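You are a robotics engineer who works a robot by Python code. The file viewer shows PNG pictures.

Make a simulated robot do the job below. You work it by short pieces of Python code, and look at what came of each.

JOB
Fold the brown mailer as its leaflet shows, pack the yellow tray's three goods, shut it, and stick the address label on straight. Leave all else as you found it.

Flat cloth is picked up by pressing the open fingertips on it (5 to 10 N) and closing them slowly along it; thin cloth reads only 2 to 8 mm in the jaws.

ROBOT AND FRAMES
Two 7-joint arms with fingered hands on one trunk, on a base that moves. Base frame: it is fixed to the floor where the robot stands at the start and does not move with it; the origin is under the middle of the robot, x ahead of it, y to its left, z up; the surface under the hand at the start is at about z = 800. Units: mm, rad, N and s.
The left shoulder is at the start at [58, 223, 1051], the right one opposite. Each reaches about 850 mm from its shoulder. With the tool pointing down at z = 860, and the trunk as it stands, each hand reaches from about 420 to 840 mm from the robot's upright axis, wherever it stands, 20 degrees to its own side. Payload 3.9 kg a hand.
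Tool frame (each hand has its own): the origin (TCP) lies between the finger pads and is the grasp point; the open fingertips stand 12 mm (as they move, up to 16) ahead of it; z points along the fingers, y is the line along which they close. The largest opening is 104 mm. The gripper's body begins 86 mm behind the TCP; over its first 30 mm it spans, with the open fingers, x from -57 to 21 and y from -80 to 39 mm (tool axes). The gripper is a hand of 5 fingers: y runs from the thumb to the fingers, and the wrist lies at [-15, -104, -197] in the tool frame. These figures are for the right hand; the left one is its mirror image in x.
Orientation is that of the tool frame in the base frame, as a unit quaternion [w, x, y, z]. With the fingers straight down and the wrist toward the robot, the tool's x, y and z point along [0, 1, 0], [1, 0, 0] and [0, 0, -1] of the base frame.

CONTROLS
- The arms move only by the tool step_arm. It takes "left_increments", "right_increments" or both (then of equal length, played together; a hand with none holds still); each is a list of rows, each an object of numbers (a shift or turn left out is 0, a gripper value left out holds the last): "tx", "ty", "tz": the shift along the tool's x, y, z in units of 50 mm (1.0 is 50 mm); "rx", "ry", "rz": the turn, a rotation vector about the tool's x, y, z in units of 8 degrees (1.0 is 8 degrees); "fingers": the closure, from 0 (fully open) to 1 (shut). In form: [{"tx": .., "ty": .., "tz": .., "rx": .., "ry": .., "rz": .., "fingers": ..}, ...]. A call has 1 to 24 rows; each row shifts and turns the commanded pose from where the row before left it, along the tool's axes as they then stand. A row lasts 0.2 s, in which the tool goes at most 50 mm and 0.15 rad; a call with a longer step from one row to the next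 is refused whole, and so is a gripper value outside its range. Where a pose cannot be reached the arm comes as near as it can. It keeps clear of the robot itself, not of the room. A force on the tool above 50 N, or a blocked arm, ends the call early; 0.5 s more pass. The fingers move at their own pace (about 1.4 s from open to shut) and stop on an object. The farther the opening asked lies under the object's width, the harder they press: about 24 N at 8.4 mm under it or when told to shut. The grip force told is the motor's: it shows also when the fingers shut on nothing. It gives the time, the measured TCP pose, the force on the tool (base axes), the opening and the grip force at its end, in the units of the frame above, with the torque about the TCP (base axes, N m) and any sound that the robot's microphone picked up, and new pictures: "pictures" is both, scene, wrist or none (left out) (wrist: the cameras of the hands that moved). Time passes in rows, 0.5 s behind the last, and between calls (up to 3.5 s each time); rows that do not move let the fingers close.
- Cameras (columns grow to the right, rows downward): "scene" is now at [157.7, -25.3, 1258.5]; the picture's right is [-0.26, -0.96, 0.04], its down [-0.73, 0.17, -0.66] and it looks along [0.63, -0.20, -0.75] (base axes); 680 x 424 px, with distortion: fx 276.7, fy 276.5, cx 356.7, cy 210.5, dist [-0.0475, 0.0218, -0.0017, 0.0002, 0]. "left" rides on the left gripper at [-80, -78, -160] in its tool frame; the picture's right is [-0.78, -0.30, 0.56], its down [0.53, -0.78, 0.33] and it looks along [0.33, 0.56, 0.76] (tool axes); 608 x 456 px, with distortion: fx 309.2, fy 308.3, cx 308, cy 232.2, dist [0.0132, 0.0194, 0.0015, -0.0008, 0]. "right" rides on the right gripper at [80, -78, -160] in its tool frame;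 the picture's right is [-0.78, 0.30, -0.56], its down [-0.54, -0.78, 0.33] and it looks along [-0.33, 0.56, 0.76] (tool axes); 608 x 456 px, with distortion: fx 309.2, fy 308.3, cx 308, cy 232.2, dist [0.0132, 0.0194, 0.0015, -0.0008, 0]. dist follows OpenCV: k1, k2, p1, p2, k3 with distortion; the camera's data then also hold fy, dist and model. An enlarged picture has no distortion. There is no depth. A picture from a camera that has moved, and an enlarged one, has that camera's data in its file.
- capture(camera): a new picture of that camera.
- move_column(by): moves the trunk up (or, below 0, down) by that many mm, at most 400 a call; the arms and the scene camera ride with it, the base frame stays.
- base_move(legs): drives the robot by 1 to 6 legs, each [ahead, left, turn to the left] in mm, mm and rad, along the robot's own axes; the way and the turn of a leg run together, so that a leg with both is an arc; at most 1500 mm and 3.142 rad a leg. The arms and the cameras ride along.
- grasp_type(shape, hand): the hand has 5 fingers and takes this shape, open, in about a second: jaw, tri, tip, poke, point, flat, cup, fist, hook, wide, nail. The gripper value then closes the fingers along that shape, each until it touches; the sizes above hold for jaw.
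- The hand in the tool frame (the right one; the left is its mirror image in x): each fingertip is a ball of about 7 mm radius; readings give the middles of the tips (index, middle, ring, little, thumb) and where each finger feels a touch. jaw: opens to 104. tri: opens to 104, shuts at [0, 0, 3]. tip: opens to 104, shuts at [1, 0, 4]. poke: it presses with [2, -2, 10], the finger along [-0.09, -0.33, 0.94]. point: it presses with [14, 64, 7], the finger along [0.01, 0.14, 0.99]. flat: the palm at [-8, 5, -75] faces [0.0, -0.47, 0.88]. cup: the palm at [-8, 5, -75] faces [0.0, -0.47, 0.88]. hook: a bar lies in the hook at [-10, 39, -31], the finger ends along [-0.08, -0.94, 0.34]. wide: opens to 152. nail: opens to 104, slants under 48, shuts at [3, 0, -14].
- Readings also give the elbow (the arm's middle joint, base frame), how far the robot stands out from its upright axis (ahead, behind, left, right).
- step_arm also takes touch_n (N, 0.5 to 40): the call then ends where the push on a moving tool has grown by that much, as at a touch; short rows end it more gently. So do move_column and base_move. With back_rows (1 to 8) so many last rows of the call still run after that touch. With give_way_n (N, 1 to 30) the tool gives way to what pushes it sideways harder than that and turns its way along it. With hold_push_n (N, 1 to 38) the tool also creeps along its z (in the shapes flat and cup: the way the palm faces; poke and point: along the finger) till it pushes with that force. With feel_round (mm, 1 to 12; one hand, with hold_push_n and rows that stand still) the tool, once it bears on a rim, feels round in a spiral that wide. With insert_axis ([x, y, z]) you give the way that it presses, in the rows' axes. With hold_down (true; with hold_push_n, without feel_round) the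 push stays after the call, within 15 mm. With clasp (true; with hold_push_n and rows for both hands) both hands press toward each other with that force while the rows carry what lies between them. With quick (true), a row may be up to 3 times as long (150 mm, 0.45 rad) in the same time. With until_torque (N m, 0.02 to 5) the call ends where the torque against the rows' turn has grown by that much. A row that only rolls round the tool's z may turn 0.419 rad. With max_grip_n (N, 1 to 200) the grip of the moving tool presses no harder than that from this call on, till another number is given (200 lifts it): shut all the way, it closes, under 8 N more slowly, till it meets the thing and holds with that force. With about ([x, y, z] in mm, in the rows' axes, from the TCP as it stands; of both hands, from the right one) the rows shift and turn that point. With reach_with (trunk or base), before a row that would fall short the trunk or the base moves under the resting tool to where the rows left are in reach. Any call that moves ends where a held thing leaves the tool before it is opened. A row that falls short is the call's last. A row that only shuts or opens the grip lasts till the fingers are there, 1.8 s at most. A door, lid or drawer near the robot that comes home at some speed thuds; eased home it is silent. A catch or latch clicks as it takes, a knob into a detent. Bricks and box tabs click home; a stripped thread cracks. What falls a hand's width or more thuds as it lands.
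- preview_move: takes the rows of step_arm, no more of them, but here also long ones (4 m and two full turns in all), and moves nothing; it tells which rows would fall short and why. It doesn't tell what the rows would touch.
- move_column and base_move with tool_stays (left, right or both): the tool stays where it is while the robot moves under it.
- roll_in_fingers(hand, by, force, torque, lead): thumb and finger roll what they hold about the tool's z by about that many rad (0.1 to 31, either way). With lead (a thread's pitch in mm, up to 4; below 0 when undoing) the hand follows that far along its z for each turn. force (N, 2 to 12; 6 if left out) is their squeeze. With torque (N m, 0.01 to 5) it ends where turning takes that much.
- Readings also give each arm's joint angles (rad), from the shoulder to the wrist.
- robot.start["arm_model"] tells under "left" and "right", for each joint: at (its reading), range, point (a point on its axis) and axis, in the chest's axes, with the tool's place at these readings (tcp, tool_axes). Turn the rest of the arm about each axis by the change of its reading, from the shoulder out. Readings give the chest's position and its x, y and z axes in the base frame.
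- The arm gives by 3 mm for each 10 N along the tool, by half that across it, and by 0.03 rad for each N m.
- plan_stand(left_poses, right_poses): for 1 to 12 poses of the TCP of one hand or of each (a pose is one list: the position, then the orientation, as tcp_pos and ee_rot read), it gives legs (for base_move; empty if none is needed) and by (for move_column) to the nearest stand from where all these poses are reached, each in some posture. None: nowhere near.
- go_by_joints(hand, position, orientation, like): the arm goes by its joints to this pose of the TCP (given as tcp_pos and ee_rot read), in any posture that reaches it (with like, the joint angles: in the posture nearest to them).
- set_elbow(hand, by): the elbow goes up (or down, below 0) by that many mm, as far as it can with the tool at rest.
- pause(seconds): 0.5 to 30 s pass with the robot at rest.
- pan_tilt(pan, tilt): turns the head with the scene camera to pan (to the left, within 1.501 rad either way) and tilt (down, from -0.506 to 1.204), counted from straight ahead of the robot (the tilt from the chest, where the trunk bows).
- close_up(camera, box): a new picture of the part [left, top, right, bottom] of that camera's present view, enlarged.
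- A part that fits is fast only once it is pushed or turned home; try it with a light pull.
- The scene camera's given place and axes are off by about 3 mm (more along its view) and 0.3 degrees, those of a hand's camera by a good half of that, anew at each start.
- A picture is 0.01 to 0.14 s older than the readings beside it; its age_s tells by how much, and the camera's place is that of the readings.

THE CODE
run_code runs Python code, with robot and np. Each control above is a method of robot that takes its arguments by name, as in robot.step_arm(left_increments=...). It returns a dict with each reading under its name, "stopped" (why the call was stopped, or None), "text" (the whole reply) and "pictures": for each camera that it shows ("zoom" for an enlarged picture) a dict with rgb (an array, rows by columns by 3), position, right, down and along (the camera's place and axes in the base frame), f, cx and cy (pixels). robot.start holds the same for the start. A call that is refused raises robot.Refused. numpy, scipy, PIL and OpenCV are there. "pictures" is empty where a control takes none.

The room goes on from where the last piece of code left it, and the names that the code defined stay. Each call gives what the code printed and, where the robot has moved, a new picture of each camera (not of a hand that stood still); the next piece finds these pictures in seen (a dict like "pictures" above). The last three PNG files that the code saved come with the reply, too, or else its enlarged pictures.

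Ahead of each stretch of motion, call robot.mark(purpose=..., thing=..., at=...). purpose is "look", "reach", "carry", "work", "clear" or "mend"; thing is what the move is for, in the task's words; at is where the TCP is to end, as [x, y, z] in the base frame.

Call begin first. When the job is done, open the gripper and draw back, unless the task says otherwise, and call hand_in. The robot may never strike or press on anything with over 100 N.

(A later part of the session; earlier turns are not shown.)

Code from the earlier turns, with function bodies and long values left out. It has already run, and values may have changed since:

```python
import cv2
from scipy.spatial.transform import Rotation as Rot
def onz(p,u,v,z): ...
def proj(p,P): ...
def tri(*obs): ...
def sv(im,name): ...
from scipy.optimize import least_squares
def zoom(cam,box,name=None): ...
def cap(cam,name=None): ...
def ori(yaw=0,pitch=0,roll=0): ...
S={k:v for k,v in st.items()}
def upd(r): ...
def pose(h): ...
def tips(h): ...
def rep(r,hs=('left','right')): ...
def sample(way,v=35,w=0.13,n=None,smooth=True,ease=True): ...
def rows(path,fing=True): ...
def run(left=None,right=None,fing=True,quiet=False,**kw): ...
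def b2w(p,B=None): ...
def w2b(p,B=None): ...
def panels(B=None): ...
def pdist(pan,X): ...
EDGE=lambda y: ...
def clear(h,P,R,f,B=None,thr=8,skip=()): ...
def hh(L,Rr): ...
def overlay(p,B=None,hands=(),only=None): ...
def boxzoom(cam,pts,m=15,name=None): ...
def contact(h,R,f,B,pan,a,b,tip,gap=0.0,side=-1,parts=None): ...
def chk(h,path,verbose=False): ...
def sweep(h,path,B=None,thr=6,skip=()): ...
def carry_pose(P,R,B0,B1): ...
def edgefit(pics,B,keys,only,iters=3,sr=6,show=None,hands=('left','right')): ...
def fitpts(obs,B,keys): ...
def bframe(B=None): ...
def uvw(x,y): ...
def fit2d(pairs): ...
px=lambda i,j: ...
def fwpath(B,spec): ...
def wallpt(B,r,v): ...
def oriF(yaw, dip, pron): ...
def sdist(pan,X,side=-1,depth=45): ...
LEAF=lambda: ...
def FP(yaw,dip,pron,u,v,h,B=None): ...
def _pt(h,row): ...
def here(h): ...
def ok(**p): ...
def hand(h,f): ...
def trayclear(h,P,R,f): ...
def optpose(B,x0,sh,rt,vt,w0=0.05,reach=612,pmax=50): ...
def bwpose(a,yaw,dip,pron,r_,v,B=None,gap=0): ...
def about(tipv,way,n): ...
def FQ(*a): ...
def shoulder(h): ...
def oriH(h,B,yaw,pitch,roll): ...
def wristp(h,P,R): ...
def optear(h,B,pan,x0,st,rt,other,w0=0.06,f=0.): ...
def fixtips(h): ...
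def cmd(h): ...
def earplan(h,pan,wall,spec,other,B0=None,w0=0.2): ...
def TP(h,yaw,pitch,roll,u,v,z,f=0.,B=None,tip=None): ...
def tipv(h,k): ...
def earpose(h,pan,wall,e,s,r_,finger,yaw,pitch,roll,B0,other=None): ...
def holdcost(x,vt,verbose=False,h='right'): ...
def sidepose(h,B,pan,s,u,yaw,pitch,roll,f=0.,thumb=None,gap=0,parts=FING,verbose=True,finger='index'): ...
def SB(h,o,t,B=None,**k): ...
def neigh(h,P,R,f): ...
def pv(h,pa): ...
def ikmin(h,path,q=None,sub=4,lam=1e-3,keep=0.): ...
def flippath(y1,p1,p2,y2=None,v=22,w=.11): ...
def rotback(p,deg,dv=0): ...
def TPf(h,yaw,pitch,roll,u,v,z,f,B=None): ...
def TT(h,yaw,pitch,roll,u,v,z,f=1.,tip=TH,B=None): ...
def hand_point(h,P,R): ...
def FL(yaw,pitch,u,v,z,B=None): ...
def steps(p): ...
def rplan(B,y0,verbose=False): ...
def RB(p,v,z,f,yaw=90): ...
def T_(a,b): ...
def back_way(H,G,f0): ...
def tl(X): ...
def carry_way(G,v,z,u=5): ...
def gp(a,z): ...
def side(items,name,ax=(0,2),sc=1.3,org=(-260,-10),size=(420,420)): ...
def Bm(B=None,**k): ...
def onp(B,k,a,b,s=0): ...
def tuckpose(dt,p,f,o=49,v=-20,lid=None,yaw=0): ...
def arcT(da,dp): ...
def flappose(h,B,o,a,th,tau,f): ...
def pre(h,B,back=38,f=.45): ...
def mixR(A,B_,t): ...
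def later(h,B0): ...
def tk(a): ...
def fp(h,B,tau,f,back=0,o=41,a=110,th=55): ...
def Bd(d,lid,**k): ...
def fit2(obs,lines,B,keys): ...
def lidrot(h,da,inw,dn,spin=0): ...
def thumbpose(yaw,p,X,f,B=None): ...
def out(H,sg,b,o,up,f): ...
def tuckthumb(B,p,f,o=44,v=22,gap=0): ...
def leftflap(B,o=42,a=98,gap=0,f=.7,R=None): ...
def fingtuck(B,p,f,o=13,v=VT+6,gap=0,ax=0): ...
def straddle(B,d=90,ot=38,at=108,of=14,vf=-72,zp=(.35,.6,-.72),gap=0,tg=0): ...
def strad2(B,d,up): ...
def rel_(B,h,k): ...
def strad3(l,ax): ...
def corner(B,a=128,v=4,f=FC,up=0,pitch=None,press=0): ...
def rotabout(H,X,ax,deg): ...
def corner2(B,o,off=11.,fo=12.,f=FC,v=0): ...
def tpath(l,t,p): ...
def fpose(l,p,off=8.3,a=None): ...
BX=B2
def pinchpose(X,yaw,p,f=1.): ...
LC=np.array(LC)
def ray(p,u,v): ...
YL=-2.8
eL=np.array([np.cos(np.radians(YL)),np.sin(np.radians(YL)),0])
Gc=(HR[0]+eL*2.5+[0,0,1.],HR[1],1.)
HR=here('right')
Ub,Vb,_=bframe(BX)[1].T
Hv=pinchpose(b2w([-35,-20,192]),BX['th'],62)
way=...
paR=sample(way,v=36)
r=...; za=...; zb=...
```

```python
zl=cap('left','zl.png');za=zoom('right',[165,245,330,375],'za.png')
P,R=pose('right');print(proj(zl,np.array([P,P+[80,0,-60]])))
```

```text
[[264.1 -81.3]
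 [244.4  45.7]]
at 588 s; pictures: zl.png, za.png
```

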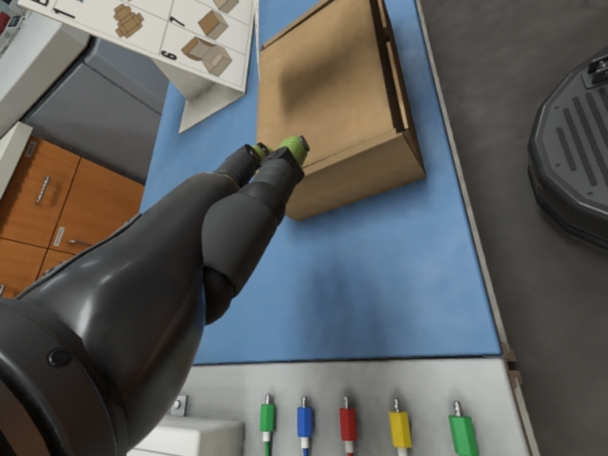

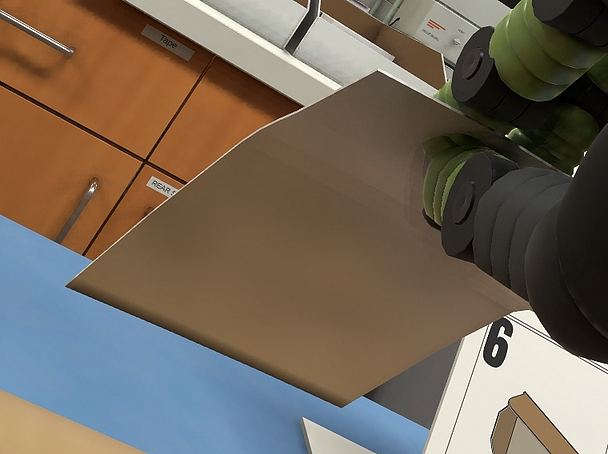

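```python
z5=zoom('left',[205,0,325,110],'z5.png');z6=zoom('scene',[255,185,300,225],'z6.png')
def vp(p,l1,l2):
    n=[np.cross(ray(p,*a)[1],ray(p,*b)[1]) for a,b in(l1,l2)];w=np.cross(*n);w/=np.linalg.norm(w);return w*np.sign(w[1])
w=vp(za,((66,286),(341,407)),((379,69),(555,168)));M=bframe(BX)[1];print(w@M,np.degrees(np.arctan2(-(w@M)[0],(w@M)[1])),np.degrees(np.arcsin(w[2])))
o,d1=ray(za,66,286);_,d2=ray(za,341,407);s_=np.linalg.lstsq(np.stack([d1,-d2],1),w*75,rcond=None)[0];FLc,FRc=o+d1*s_[0],o+d2*s_[1]
print(w2b(FLc),w2b(FRc),(FLc-P)@R,(FRc-P)@R,w@R,proj(z5,np.array([FLc,FRc])),proj(z6,np.array([FLc,FRc])))
```

```text
[ 0.  1. -0.] -1.4061172410422065 -2.1532121951987193
[ 50.4  23.5 114.2] [ 48.6 -51.5 117. ] [ 37.1 -28.3 115.6] [-37.9 -26.9 112.9] [ 1. -0.  0.] [[239.2 385.3]
 [248.4 173. ]] [[ 60.3 293.2]
 [398.9 261.6]]
at 588 s; pictures: z5.png, z6.png
```

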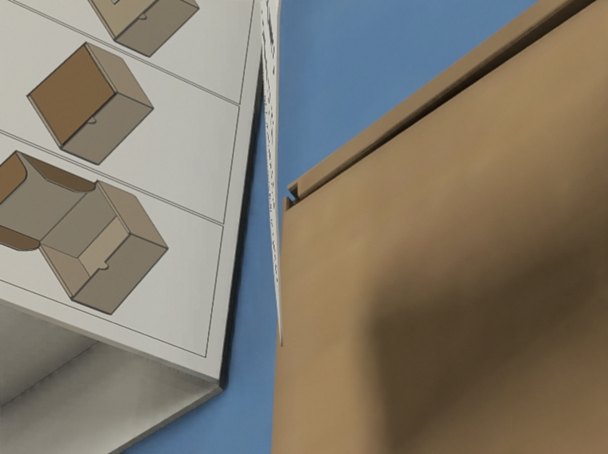

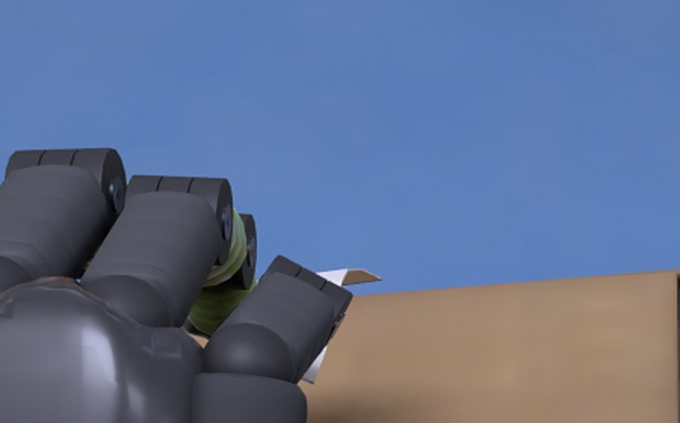

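```python
print(tri((za,66,286),(z5,282,347)),tri((za,341,407),(z6,382,279)))
def strip(x,ss,side_):
    c=x[:3];Rw=Rot.from_euler('ZX',[BX['th']+x[3],x[4]],degrees=True).as_matrix();W=x[9]
    out=[]
    for s in np.atleast_1d(ss):
        a=min(s,x[7]);b=max(s-x[7],0);t1,t2=np.radians(x[5:7]);out.append(c+Rw@[a*np.cos(t1)+b*np.cos(t2),side_*W/2,-a*np.sin(t1)-b*np.sin(t2)])
    return np.array(out)
def res(x):
    L=x[8];o=[]
    for p,s,sd,u,v,w_ in[(za,0,1,379,69,1),(za,L,1,66,286,1),(za,L,-1,341,407,1),(za,x[7],1,259,130,.3),(z5,L,1,282,347,.3),(z6,L,-1,382,279,.3),(z6,0,-1,314,383,.2)]:
        X=strip(x,s,sd)[0];o+=list((proj(p,X)[0]-[u,v])*((X-p['position'])@p['along'])/p['f']*w_)
    X=np.array([strip(x,0,1)[0],strip(x,0,-1)[0]]);q=proj(za,X);d=q[1]-q[0];d/=np.linalg.norm(d);o.append(((555-q[0,0])*d[1]-(168-q[0,1])*d[0])*.15)
    o+=[(x[8]-114)*1,(x[9]-75.5)*1]
    return o
so=least_squares(res,np.r_[P+[-8,-6,2],0,0,30,50,30,114,75.5]);x=so.x;print(x.round(1),so.fun.round(1))
for s in(0,x[7],x[8]): print([w2b(strip(x,s,sd)[0]).round(1).tolist() for sd in(1,-1)],[((strip(x,s,sd)[0]-P)@R).round(1).tolist() for sd in(1,-1)])
print(Rot.from_matrix(R@ori(BX['th'],62,0).T).as_rotvec(degrees=True))
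```

```text
(array([526.7,  81.4, 919.5]), np.float64(0.7490499159360048)) (array([541.2,   7.2, 919.6]), np.float64(0.07797509500243141))
[448.3  29.9 997.1   5.7   0.   36.3  44.6  36.  114.3  75.1] [ 0.1 -0.3 -0.5 -0.2  0.6  0.1  0.2  0.3 -0.1 -0.6 -0.4  0.4  0.  -1.6  0.8  0.3 -0.4]
[[-53.0, 18.6, 196.6], [-45.5, -56.1, 196.5]] [[31.8, -3.9, -14.2], [-42.9, -0.7, -7.4]]
[[-24.1, 21.5, 175.2], [-16.6, -53.2, 175.2]] [[34.8, -9.2, 21.3], [-39.9, -6.0, 28.1]]
[[31.4, 27.1, 120.2], [38.8, -47.7, 120.2]] [[40.7, -31.9, 96.0], [-34.1, -28.6, 102.8]]
[-0.2 -0.1 -0.1]
at 588 s; pictures: none, as the robot has not moved
```

```python
xl=x.copy();PL0,RL0=P.copy(),R.copy()
z2=zoom('scene',[195,200,325,295],'zs.png');z4=zoom('left',[240,0,440,230],'zl.png');z3=zoom('right',[0,295,320,456],'z3.png')
sv(overlay(z2,BX,only=['lid','front','sl','sr']),'zs.png');sv(overlay(z4,BX,only=['lid','front','sl','sr','ol']),'zl.png');sv(overlay(z3,BX,only=['lid','sl','sr']),'z3.png')
```

```text
at 588 s; pictures: zs.png, zl.png, z3.png
```

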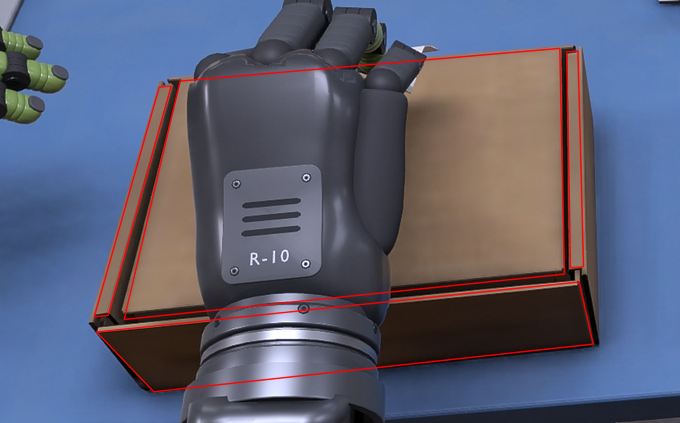

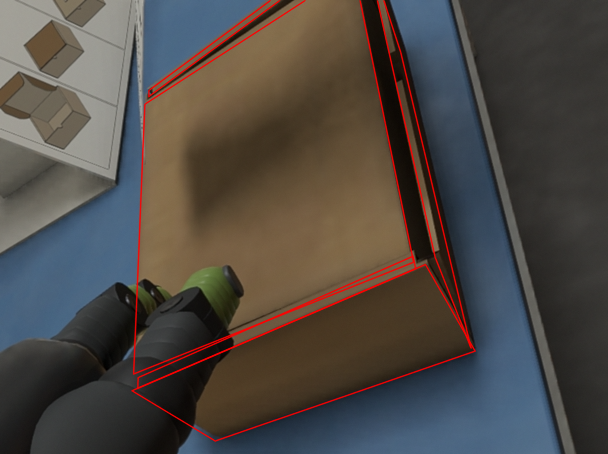

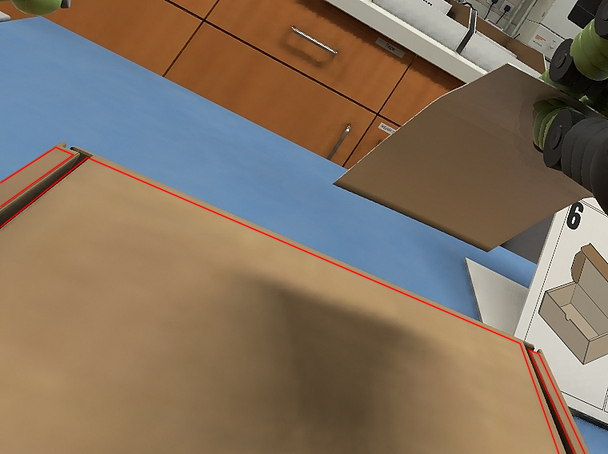

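```python
BX['lid']=92.8
HR=here('right');HL=here('left');Pm,Rm=pose('right')
FEt=(strip(xl,xl[8],0)[0]-Pm)@Rm   # far-edge middle in the tool frame
Rz=Rot.from_euler('Z',-5.5,degrees=True).as_matrix()
R1=Rz@HR[1];off=HR[0]-Pm
Hv=(b2w([57.5,-20,75+15])-R1@FEt+off,R1,1.)
Lh=FL(80,0,48,50,112)
paR=sample([HR,Hv],n=7,ease=True);paL=sample([(HL[0],HL[1],0),Lh],n=7)
print(w2b(Hv[0]),FEt,off)
Rend=Rot.from_rotvec(Vb*np.radians(4)).as_matrix()@R1
End=(Hv[0]+Ub*-19+[0,0,-52],Rend,1.);Lp=FL(80,0,44,-20,82)
print(w2b(End[0]),clear('right',*End,BX,15),hh((*Lh[:2],-1),Hv),hh((*Lp[:2],-1),End))
print(robot.preview_move(left_increments=rows(paL+[Lp,FL(80,0,-45,-20,80)],False),right_increments=rows(paR+[End,(End[0]-Ub*60+[0,0,-30],End[1],1)],False))['text'][:500])
```

```text
[-15.  -16.7 163.4] [  3.3 -30.3  99.4] [ 1.1 -0.5 -0. ]
[-34.  -16.7 111.4] {'front': (13.4, 'thumb'), 'lid': (13.2, 'thumb'), 'tuck': (14.5, 'thumb')} (76, 'index', 'thumb') (21, 'thumb', 'index')
every row is in reach
left fingertips at the last pose, as now bent (base frame): [[429.0, 33.0, 885.0], [454.0, 29.0, 879.0], [473.0, 42.0, 884.0], [489.0, 69.0, 896.0], [392.0, 64.0, 907.0]]
right fingertips at the last pose, as now bent (base frame): [[408.0, 35.0, 881.0], [408.0, 17.0, 884.0], [404.0, 2.0, 885.0], [393.0, -14.0, 890.0], [401.0, 29.0, 875.0]]
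at 588 s; pictures: scene
```

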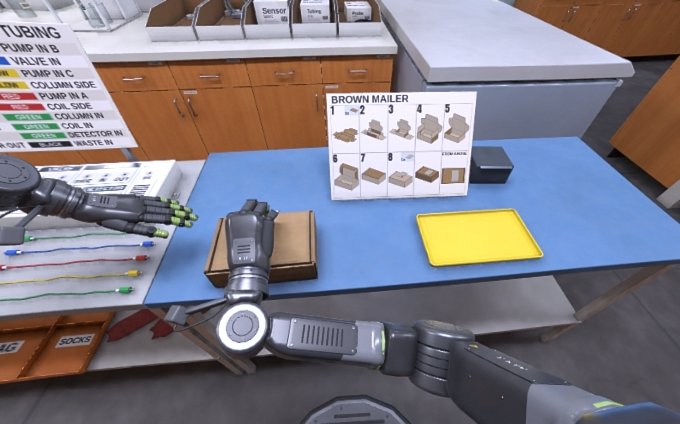

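```python
robot.mark(purpose='carry',thing='address label',at=Hv[0].round().tolist())
r=robot.step_arm(left_increments=rows(paL,False),right_increments=rows(paR,True));upd(r);rep(r)
za=zoom('right',[20,230,340,456],'za.png');zl=cap('left','zl.png');z6=zoom('scene',[230,185,320,260],'z6.png')
```

```text
t 590.9 stopped: None
left [503.2 206.8 891.9] F [0.4, 0.1, -0.6] M [-0.02, 0.01, 0.01] w 96.2 q [1.5, 1.05, -1.74, 1.27, 2.25, -1.09, -1.35]
right [482.8  35.3 963.2] F [-0.7, 0.4, 0.1] M [-0.01, 0.01, 0.0] w 0.0 q [0.77, -0.21, -1.5, 1.41, 2.14, 1.56, -1.65]
  | right_touch: [[5.4, -1.9, 2.6], [-10.5, -1.5, 2.0], -, -, [1.4, -1.7, 3.0]]
  | left joints allow a turn about the tool's z of: [1.92, -0.873]
  | right joints allow a turn about the tool's z of: [0.0, -1.222]
at 591 s; pictures: scene, right, left, za.png, zl.png, z6.png
```

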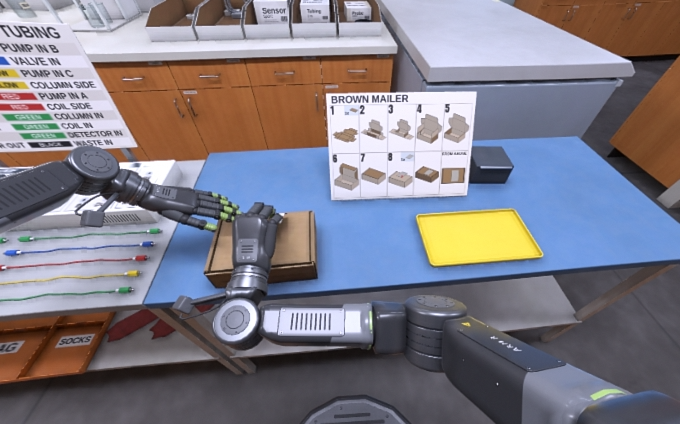

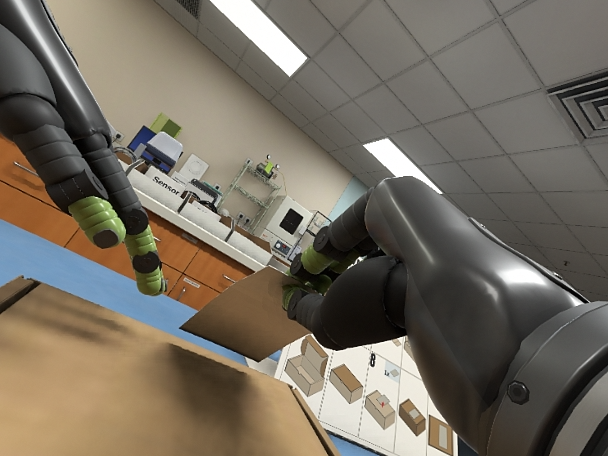

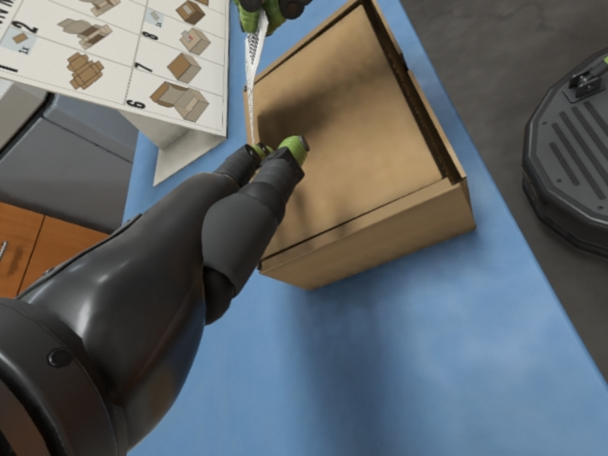

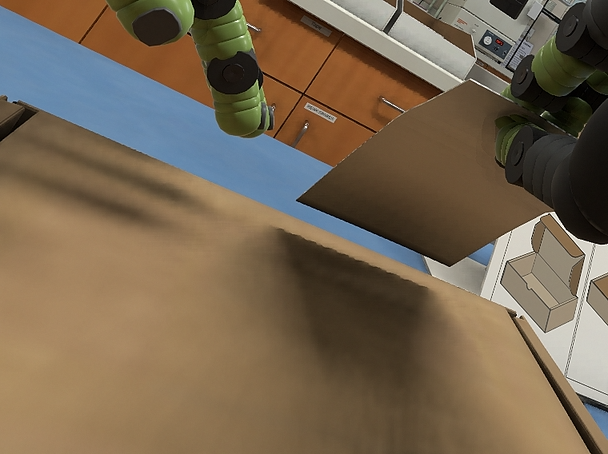

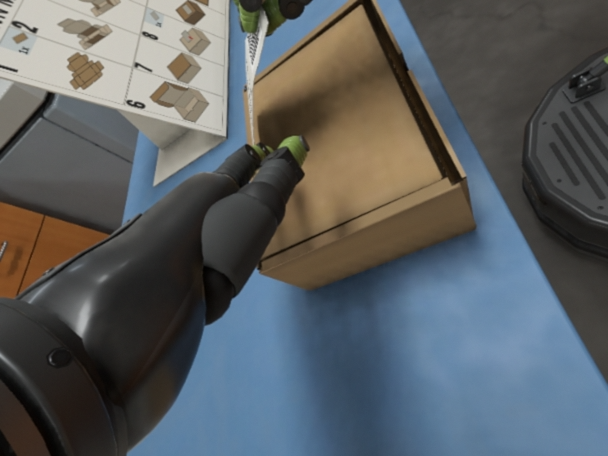

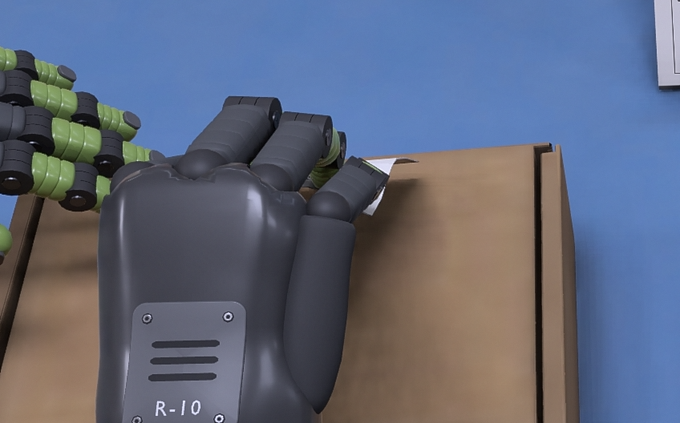

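```python
z5=zoom('left',[195,0,325,160],'z5.png');z3=zoom('right',[165,250,330,405],'z3.png');z7=zoom('scene',[268,203,322,240],'z7.png')
```

```text
at 591 s; pictures: z5.png, z3.png, z7.png
```

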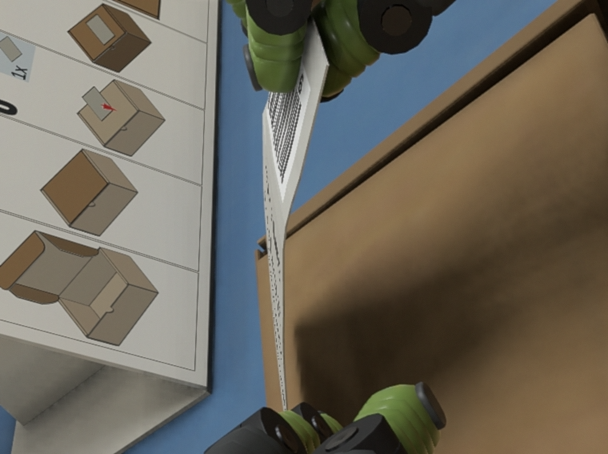

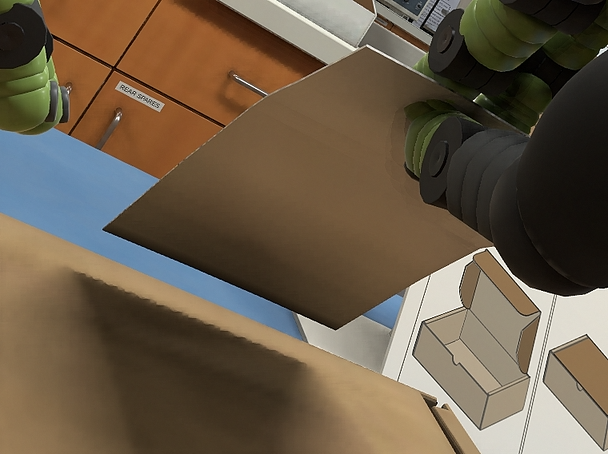

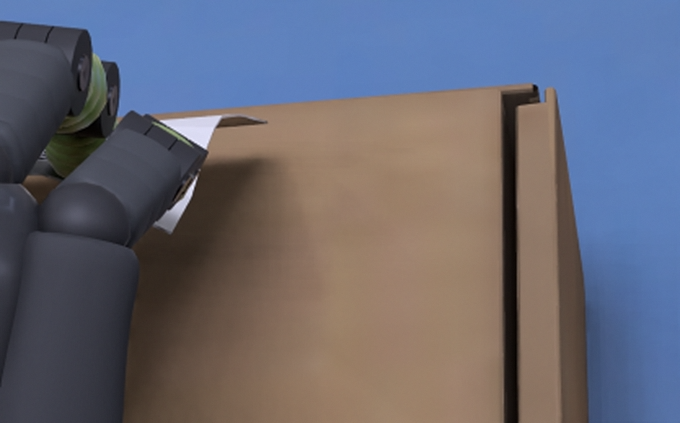

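```python
P,R=pose('right')
def res(x):
    L=x[8];o=[]
    for p,s,sd,u,v,w_ in[(z3,0,1,367,46,1),(z3,L,1,104,229,1),(z3,L,-1,336,329,1),(z3,x[7],1,265,97,.2),(z5,0,1,327,65,.5),(z5,x[7],1,289,210,.15),(z5,L,1,286,408,.2),(z7,L,-1,268,123,.5),(z7,0,-1,171,234,.4),(z7,x[7],-1,221,116,.15)]:
        X=strip(x,s,sd)[0];o+=list((proj(p,X)[0]-[u,v])*((X-p['position'])@p['along'])/p['f']*w_)
    for p,u,v in[(z3,527,135),(z5,313,20)]:
        X=np.array([strip(x,0,1)[0],strip(x,0,-1)[0]]);q=proj(p,X);d=q[1]-q[0];d/=np.linalg.norm(d);o.append(((u-q[0,0])*d[1]-(v-q[0,1])*d[0])*.15)
    return o+[(x[8]-114),(x[9]-75.5)]
x0=xl.copy();x0[:3]=P+[-10,-6,2];x0[3]=0
so=least_squares(res,x0);x=so.x;print(x.round(1).tolist(),so.fun.round(1))
for s in(0,x[8]): print([w2b(strip(x,s,sd)[0]).round(1).tolist() for sd in(1,-1)])
def hd(p,a,b,z):
    A,B_=w2b(np.ravel(onz(p,*a,z))),w2b(np.ravel(onz(p,*b,z)));d=A-B_;return A.round(1),B_.round(1),round(np.degrees(np.arctan2(-d[0],d[1])),1)
print('shadow',hd(z3,(75,270),(306,364),875.2));print('back',hd(z3,(0,213),(437,399),875.9));print('back2',hd(za,(17,101),(517,312),875.9));print('shadow2',hd(za,(280,229),(433,290),875.2))
print('scene back',hd(z7,(240,108),(535,85),875.9),'edge',hd(z3,(104,229),(336,329),strip(x,x[8],0)[0][2]))
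```

```text
[472.5, 28.4, 966.7, -0.2, 0.3, 33.6, 46.7, 37.6, 114.2, 75.0] [-0.6 -0.3  0.4 -0.5  0.5  0.6  0.1 -0.1 -0.  -1.3 -0.2  0.2 -0.3  2.4 -0.3  0.5  0.2 -3.3 -0.5  0.6  1.3  1.2  0.2 -0.5]
[[-25.1, 15.5, 166.4], [-25.4, -59.5, 166.0]]
[[58.7, 15.6, 89.9], [58.4, -59.4, 89.4]]
shadow (array([64.9, 14.4, 74.7]), array([ 65.8, -60.2,  74.7]), np.float64(0.6))
back (array([79.4, 36.4, 75.4]), array([  79. , -117.8,   75.4]), np.float64(-0.2))
back2 (array([ 78.5, 113.8,  75.4]), array([  79.7, -118.4,   75.4]), np.float64(0.3))
shadow2 (array([64.1, 13.4, 74.7]), array([ 66.2, -62. ,  74.7]), np.float64(1.6))
scene back (array([ 78. , -50.7,  75.4]), array([  77.3, -116.3,   75.4]), np.float64(-0.7)) edge (array([57.5, 16. , 89.7]), array([ 58.8, -58.8,  89.7]), np.float64(1.0))
at 591 s; pictures: none, as the robot has not moved
```

```python
HR=here('right');HL=here('left');Pm,Rm=pose('right');off=HR[0]-Pm
tp=np.array([0,-2,3.]);FE=strip(x,x[8],0)[0];rel0=w2b(Pm+Rm@tp)-w2b(FE);rad=np.hypot(rel0[0],rel0[2]);a0=np.degrees(np.arctan2(rel0[2],-rel0[0]));print(rel0,rad,a0)
Rz=Rot.from_euler('Z',-.4,degrees=True).as_matrix()
def lay(ang,zf,dp,sh=0):
    R=Rot.from_rotvec(Vb*np.radians(dp)).as_matrix()@Rz@HR[1];r_=rad-sh
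    X=b2w([57.5-r_*np.cos(np.radians(ang)),-20.3+rel0[1]+.5,zf+r_*np.sin(np.radians(ang))]);return (X-R@tp+off,R,1.)
paR=[HR,lay(a0,84,0),lay(a0,78,0),lay(a0,75,0),lay(a0-3,75,0),lay(a0-8,75,.5,.1),lay(a0-13,75,1,.3),lay(a0-18,75,1.5,.6),lay(21.5,75,2,.9)]
print([w2b(p[0]).round(1).tolist() for p in paR],clear('right',*paR[-1],BX,15))
L1=FL(80,0,45,-8,101)
paL=[(HL[0],HL[1],0)]*5+[FL(80,0,48,44,112),FL(80,0,47,26,110),FL(80,0,46,6,106),L1]
print([hh((*a[:2],-1),b)[0] for a,b in zip(paL,paR)])
robot.mark(purpose='carry',thing='address label',at=paR[-1][0].round().tolist())
if ok(left=paL,right=paR):
    r=robot.step_arm(left_increments=rows(paL,False),right_increments=rows(paR,True));upd(r);rep(r)
za=zoom('right',[120,200,360,400],'za.png');z5=zoom('left',[170,0,370,200],'z5.png');z7=zoom('scene',[230,195,322,260],'z7.png')
```

```text
[-71.3   5.8  69.9] 99.81440115841959 44.43126476065301
[[-15.0, -17.0, 163.4], [-16.1, -14.9, 157.8], [-16.1, -14.9, 151.8], [-16.1, -14.9, 148.8], [-19.6, -14.9, 144.9], [-25.0, -14.9, 138.1], [-29.7, -14.9, 130.8], [-33.6, -14.9, 123.1], [-36.7, -14.9, 115.2]] {}
[76, 72, 69, 68, 67, 62, 49, 40, 31]
t 593.0 stopped: None
left [505.8 148.3 880.1] F [-0.3, -0.4, -0.1] M [-0.02, 0.0, -0.02] w 96.2 q [1.48, 1.0, -1.73, 1.38, 2.18, -0.98, -1.21]
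right [460.9  35.  913.6] F [-0.2, -0.4, -0.2] M [0.0, 0.0, 0.01] w 0.0 q [0.68, -0.22, -1.54, 1.35, 2.09, 1.57, -1.58]
  | right_touch: [[6.6, -2.9, 3.2], [-10.4, -0.8, 1.8], -, -, [1.5, -2.0, 2.9]]
  | left joints allow a turn about the tool's z of: [2.094, -0.698]
  | right joints allow a turn about the tool's z of: [0.0, -1.222]
at 593 s; pictures: scene, right, left, za.png, z5.png, z7.png
```

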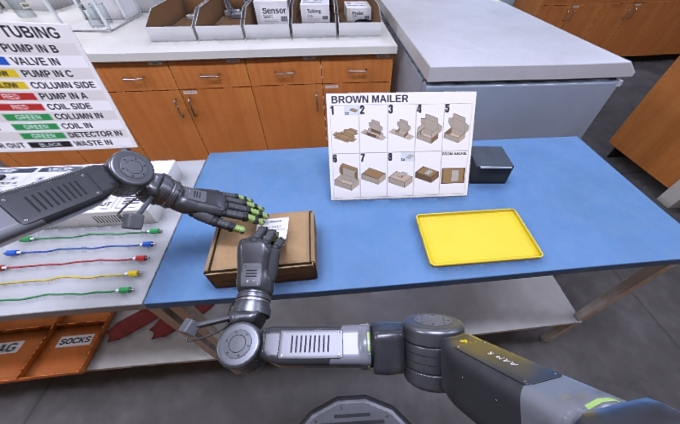

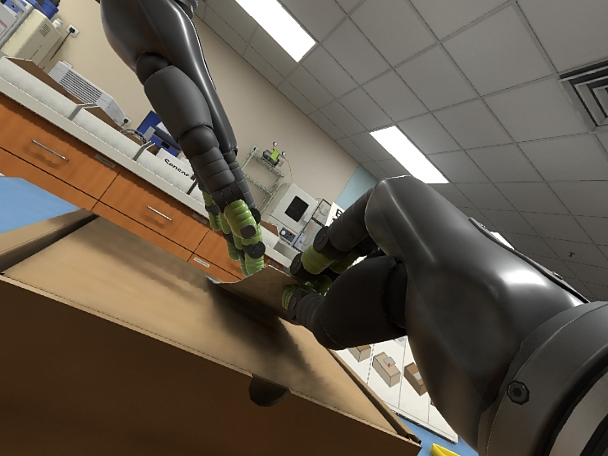

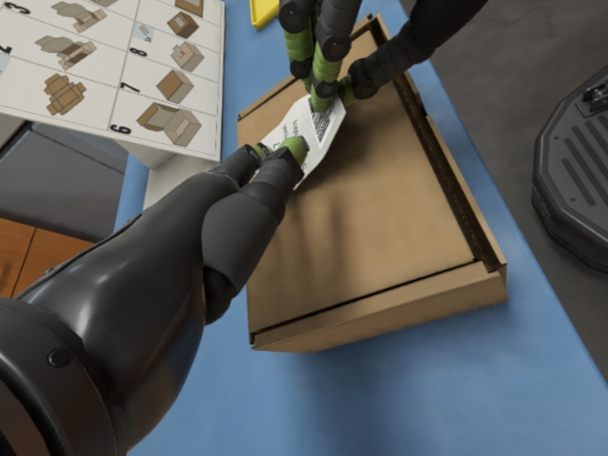

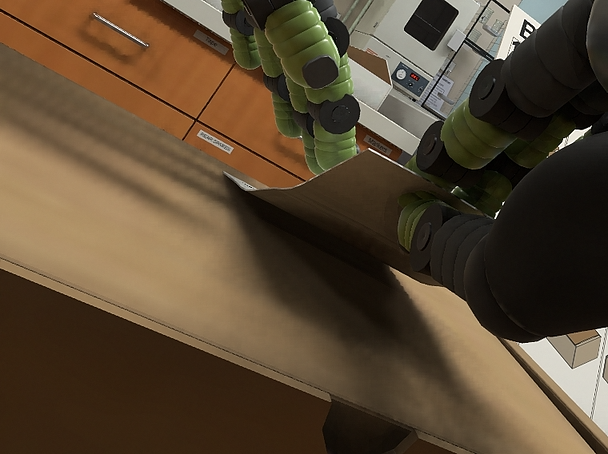

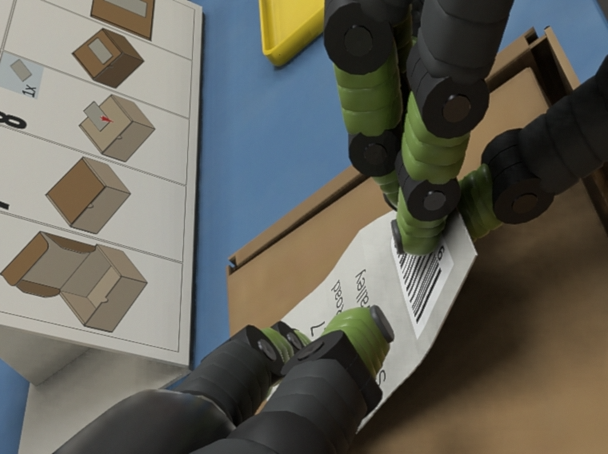

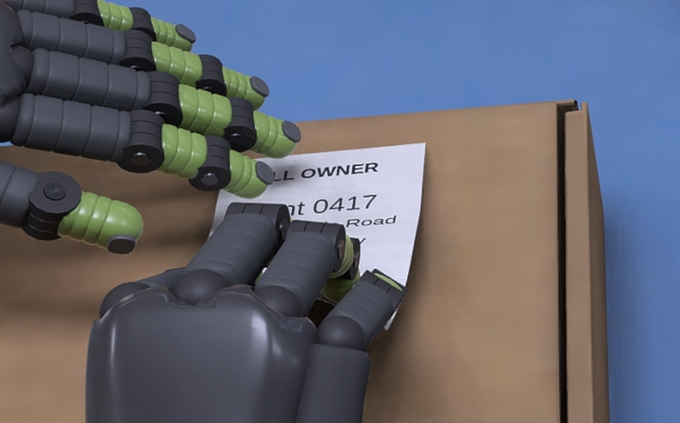

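```python
z8=zoom('scene',[260,205,320,242],'z8.png')
print(hd(z7,(256,159),(425,143),876),hd(z7,(303,121),(575,100),876),hd(z7,(556,104),(559,400),875))
```

```text
(array([60.7,  6.5, 75.5]), array([ 61.3, -57.7,  75.5]), np.float64(0.5)) (array([78.6, -9.8, 75.5]), array([  77.3, -115.9,   75.5]), np.float64(-0.7)) (array([  76.9, -108.3,   74.5]), array([ -62.7, -108. ,   74.5]), np.float64(-90.1))
at 593 s; pictures: z8.png
```

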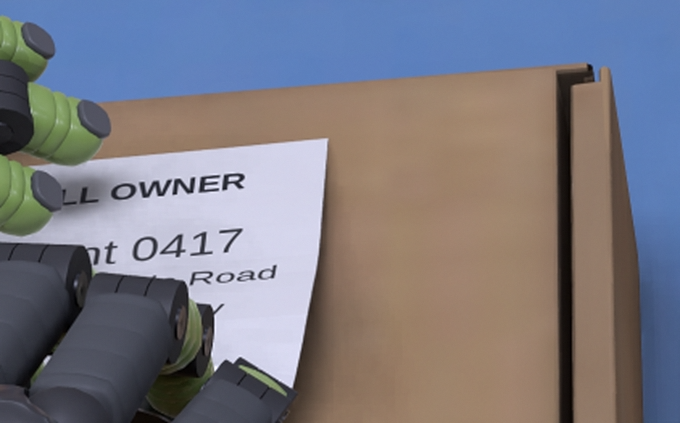

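```python
def edgeline(p,a,b,wd=7,n=40,ch=None):
    im=np.asarray(p['rgb']).astype(float);im=cv2.GaussianBlur(im,(0,0),1.);a,b=np.array(a,float),np.array(b,float);d=(b-a)/np.linalg.norm(b-a);nn=np.array([-d[1],d[0]]);pts=[]
    from scipy.ndimage import map_coordinates as mc
    ts=np.linspace(-wd,wd,8*wd+1)
    for s in np.linspace(0,1,n):
        q=a+(b-a)*s+ts[:,None]*nn;pr=np.stack([mc(im[...,c],[q[:,1],q[:,0]],order=1) for c in range(3)],1);g=np.linalg.norm(np.gradient(pr,axis=0),axis=1)**4
        pts.append(a+(b-a)*s+(g*ts).sum()/g.sum()*nn)
    pts=np.array(pts);c=pts.mean(0);u=np.linalg.svd(pts-c)[2][0];u*=np.sign(u@d);return c+u*((a-c)@u),c+u*((b-c)@u),np.abs((pts-c)@[-u[1],u[0]]).max()
for nm,a,b in[('label',(115,158),(322,139)),('back',(120,101),(580,65))]:
    A_1,B_1,e_=edgeline(z8,a,b);print(nm,hd(z8,A_1,B_1,876),e_)
```

```text
label (array([ 61.3, -11.4,  75.5]), array([ 61.6, -56.6,  75.5]), np.float64(0.4)) 0.3125024758969133
back (array([ 78.7, -11. ,  75.5]), array([  77.6, -114. ,   75.5]), np.float64(-0.6)) 2.9369654944130064
at 593 s; pictures: none, as the robot has not moved
```

```python
HL=here('left')
paL=[(HL[0],HL[1],0),FL(80,0,46,-15,93),FL(80,0,46,-18,86),FL(80,0,46,-19,81),FL(80,0,46,-19,77.5)]
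print(hh((*paL[-1][:2],-1),here('right')))
robot.mark(purpose='work',thing='address label (press it on)',at=paL[-1][0].round().tolist())
r=run(left=paL,fing=False)
print(w2b(tips('left')))
za=zoom('right',[120,200,360,400],'za.png');z7=zoom('scene',[230,195,322,260],'z7.png')
```

```text
(24, 'thumb', 'index')
t 594.5 stopped: None
left [508.7 135.7 858.5] F [0.6, 0.8, 1.1] M [-0.15, -0.08, 0.05] w 96.2 q [1.45, 0.96, -1.76, 1.35, 2.2, -0.93, -1.24]
right [461.1  34.8 913.8] F [1.0, 0.0, 0.3] M [-0.01, -0.02, 0.0] w 0.0 q [0.68, -0.22, -1.54, 1.34, 2.09, 1.57, -1.58]
  | left_touch: [-, [10.2, 107.6, -15.5], -, -, -]
  | right_touch: [[6.0, -1.9, 3.4], [-11.5, -1.2, 2.5], -, -, [1.4, -1.8, 2.2]]
  | left joints allow a turn about the tool's z of: [2.094, -0.524]
[[ 23.4 -14.   83.4]
 [ 47.5 -21.7  80.3]
 [ 68.5  -8.4  82.8]
 [ 86.2  17.2  94.5]
 [-10.5  20.7 105.3]]
at 594 s; pictures: scene, left, za.png, z7.png
```

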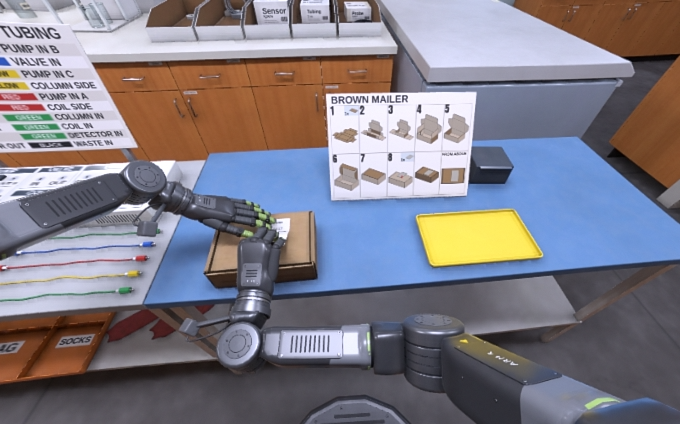

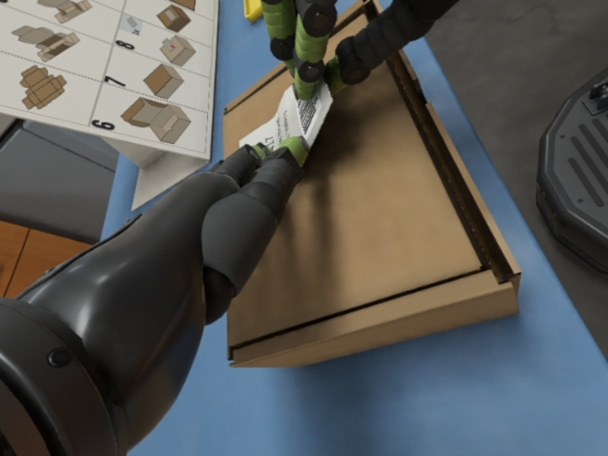

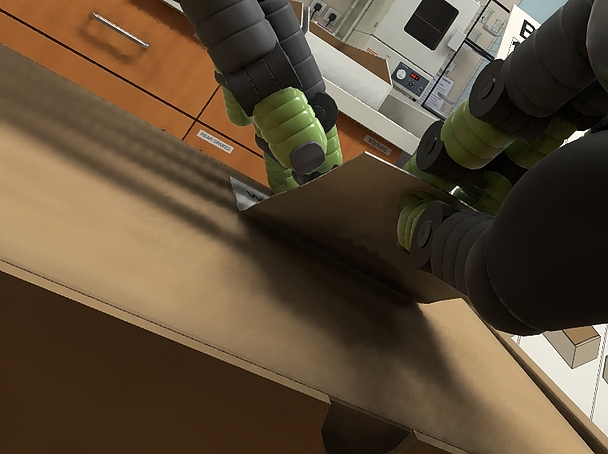

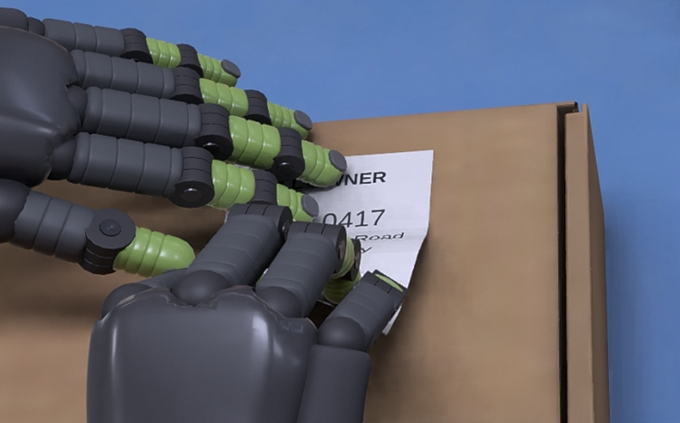

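```python
z8=zoom('scene',[260,205,320,242],'z8.png');z5=zoom('left',[210,60,350,200],'z5.png')
print(hd(z7,(348,156),(433,150),875.5),hd(z7,(433,150),(428,226),875))
```

```text
(array([ 59.5, -28.1,  75. ]), array([ 58.7, -60.6,  75. ]), np.float64(-1.4)) (array([ 59.2, -60.5,  74.5]), array([ 21.2, -60.1,  74.5]), np.float64(-90.7))
at 594 s; pictures: z8.png, z5.png
```

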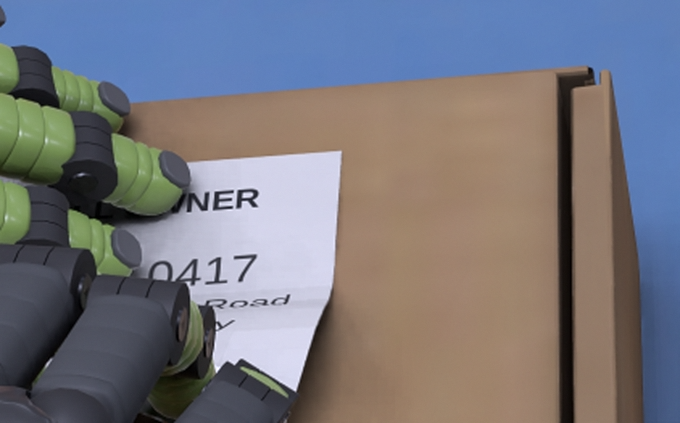

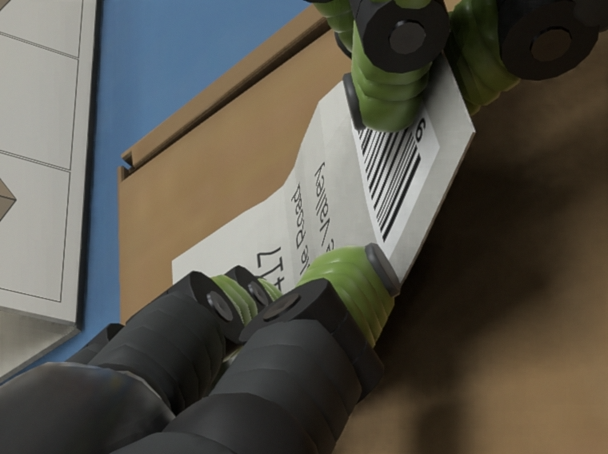

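```python
for nm,p,a,b,z_ in[('far',z8,(200,161),(336,151),875.7),('right',z8,(341,158),(333,280),875.2),('back',z8,(150,99),(550,67),875.9),('lidside',z8,(556,90),(560,410),874.8),('right-L',z5,(178,257),(275,193),875.2),('lidside-L',z5,(135,170),(320,40),874.8)]:
    A_1,B_1,e_=edgeline(p,a,b,wd=5);print(nm,hd(p,A_1,B_1,z_),round(e_,1))
```

```text
far (array([ 59.3, -29.8,  75.2]), array([ 58.8, -59.6,  75.2]), np.float64(-1.0)) 0.2
right (array([ 57. , -60.6,  74.7]), array([ 22. , -60.2,  74.7]), np.float64(-90.6)) 0.4
back (array([ 78.7, -17.5,  75.4]), array([  78.1, -107.2,   75.4]), np.float64(-0.4)) 0.1
lidside (array([  72.2, -108.5,   74.3]), array([ -18.2, -108.2,   74.3]), np.float64(-90.2)) 0.3
right-L (array([ 56.4, -63.8,  74.7]), array([ 22.9, -61.8,  74.7]), np.float64(-93.4)) 1.0
lidside-L (array([  71. , -110.6,   74.3]), array([   2.6, -106.6,   74.3]), np.float64(-93.3)) 0.2
at 594 s; pictures: none, as the robot has not moved
```

```python
HL=here('left');HR=here('right')
r=run(left=[(HL[0],HL[1],0),(HL[0]-[0,0,2.5],HL[1],0)],fing=False)
robot.mark(purpose='clear',thing='address label',at=(HR[0]-Ub*62).round().tolist())
paR=[HR]+[(HR[0]-Ub*b+[0,0,z_],HR[1],f) for b,z_,f in[(0,0,.8),(0,0,.8),(0,0,.8),(5,1,.8),(16,2,.8),(32,2,.8),(48,0,.8),(62,-6,.8)]]
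print(sweep('right',paR,BX,8))
if ok(right=paR): r=run(right=paR)
za=zoom('right',[100,200,360,420],'za.png');z7=zoom('scene',[215,195,322,275],'z7.png');z5=zoom('left',[190,20,420,240],'z5.png')
```

```text
t 595.2 stopped: None
left [508.1 135.  857.7] F [0.6, -0.7, 3.2] M [-0.31, -0.13, -0.02] w 96.2 q [1.44, 0.96, -1.76, 1.35, 2.21, -0.92, -1.24]
right [461.1  34.6 913.9] F [0.6, 0.6, -0.7] M [0.02, -0.01, -0.03] w 0.0 q [0.68, -0.22, -1.54, 1.34, 2.09, 1.57, -1.58]
  | left_touch: [-, [10.9, 106.6, -15.8], -, -, -]
  | right_touch: [[6.0, -2.6, 4.2], [-10.9, -1.0, 2.6], -, -, [1.3, -2.3, 3.0]]
  | left joints allow a turn about the tool's z of: [2.094, -0.524]
right near {}
{}
t 599.2 stopped: None
left [506.  136.3 859.4] F [-1.9, 1.7, 5.9] M [-0.58, -0.24, -0.2] w 96.2 q [1.44, 0.96, -1.75, 1.36, 2.21, -0.92, -1.25]
right [398.7  32.3 908.8] F [0.7, -0.2, -1.1] M [0.0, -0.01, 0.0] w 21.1 q [0.6, -0.21, -1.64, 1.46, 2.03, 1.7, -1.63]
  | left_touch: [-, [11.9, 106.3, -14.7], -, -, -]
  | right_touch: [-, -, -, -, [0.4, -13.5, 2.6]]
  | right joints allow a turn about the tool's z of: [0.0, -1.396]
at 599 s; pictures: scene, right, za.png, z7.png, z5.png
```

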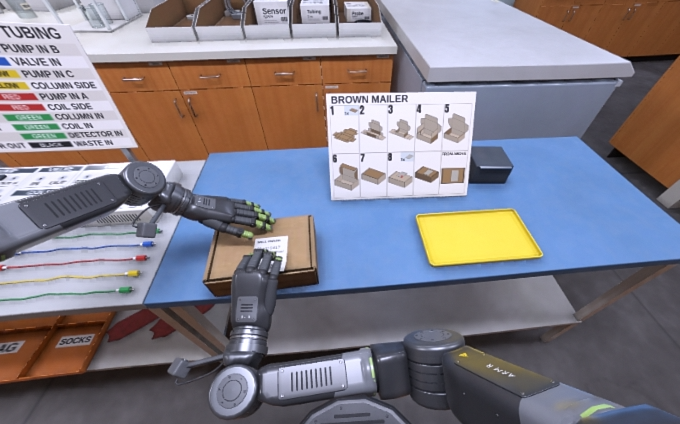

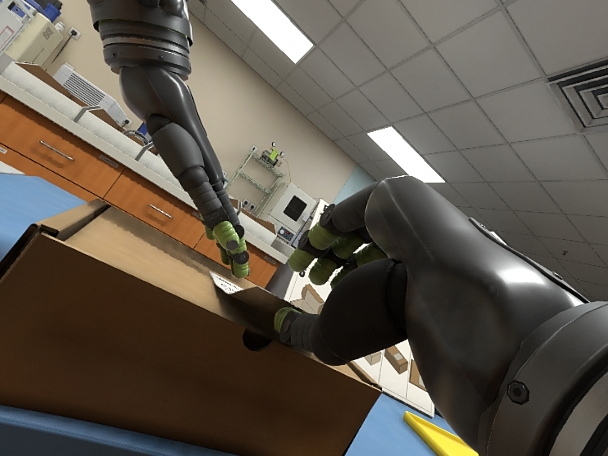

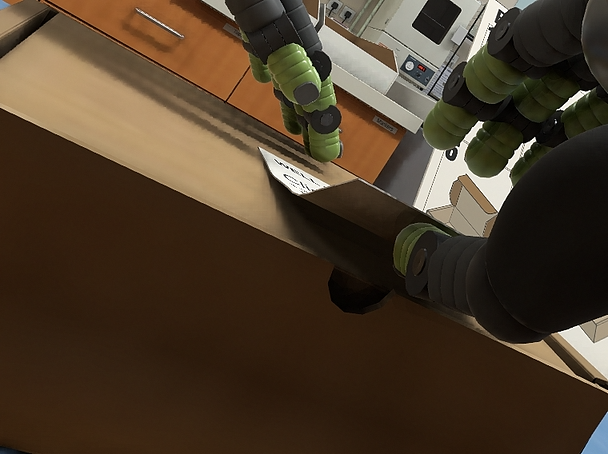

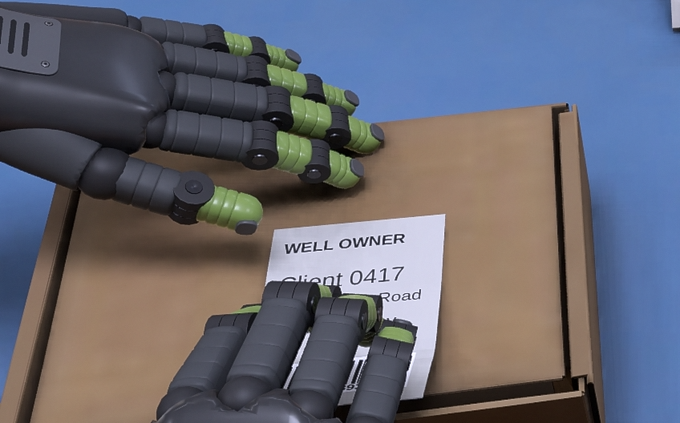

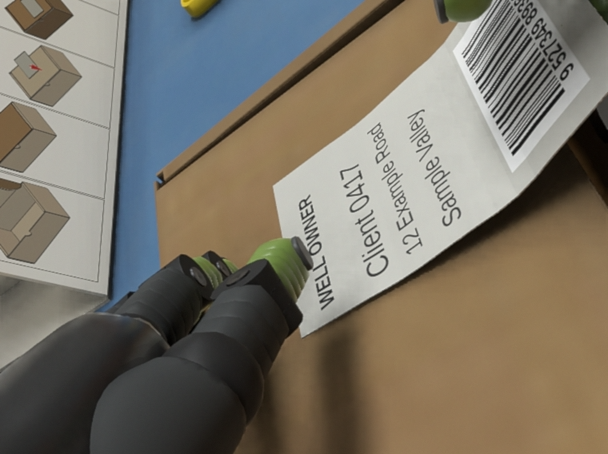

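```python
z2=zoom('scene',[195,205,325,300],'zs.png');zl=cap('left','zl.png');za=zoom('right',[195,255,335,365],'za.png');print(w2b(tips('left')),S['left_fingertips'],w2b(tips('right')))
```

```text
[[ 19.8 -13.   85.2]
 [ 45.6 -19.   79.7]
 [ 65.   -7.8  84.9]
 [ 82.8  17.8  96.5]
 [-13.9  22.2 106.6]] [[-12.3, 95.7, -24.6], [12.2, 105.7, -18.8], [33.1, 97.9, -24.1], [54.9, 75.8, -36.1], [-39.8, 55.9, -46.8]] [[ -85.5   -6.5  121.8]
 [ -87.2  -24.2  121.9]
 [ -92.1  -41.1  124.2]
 [-103.4  -53.8  131.4]
 [-106.5  -11.4   89.1]]
at 599 s; pictures: zs.png, zl.png, za.png
```

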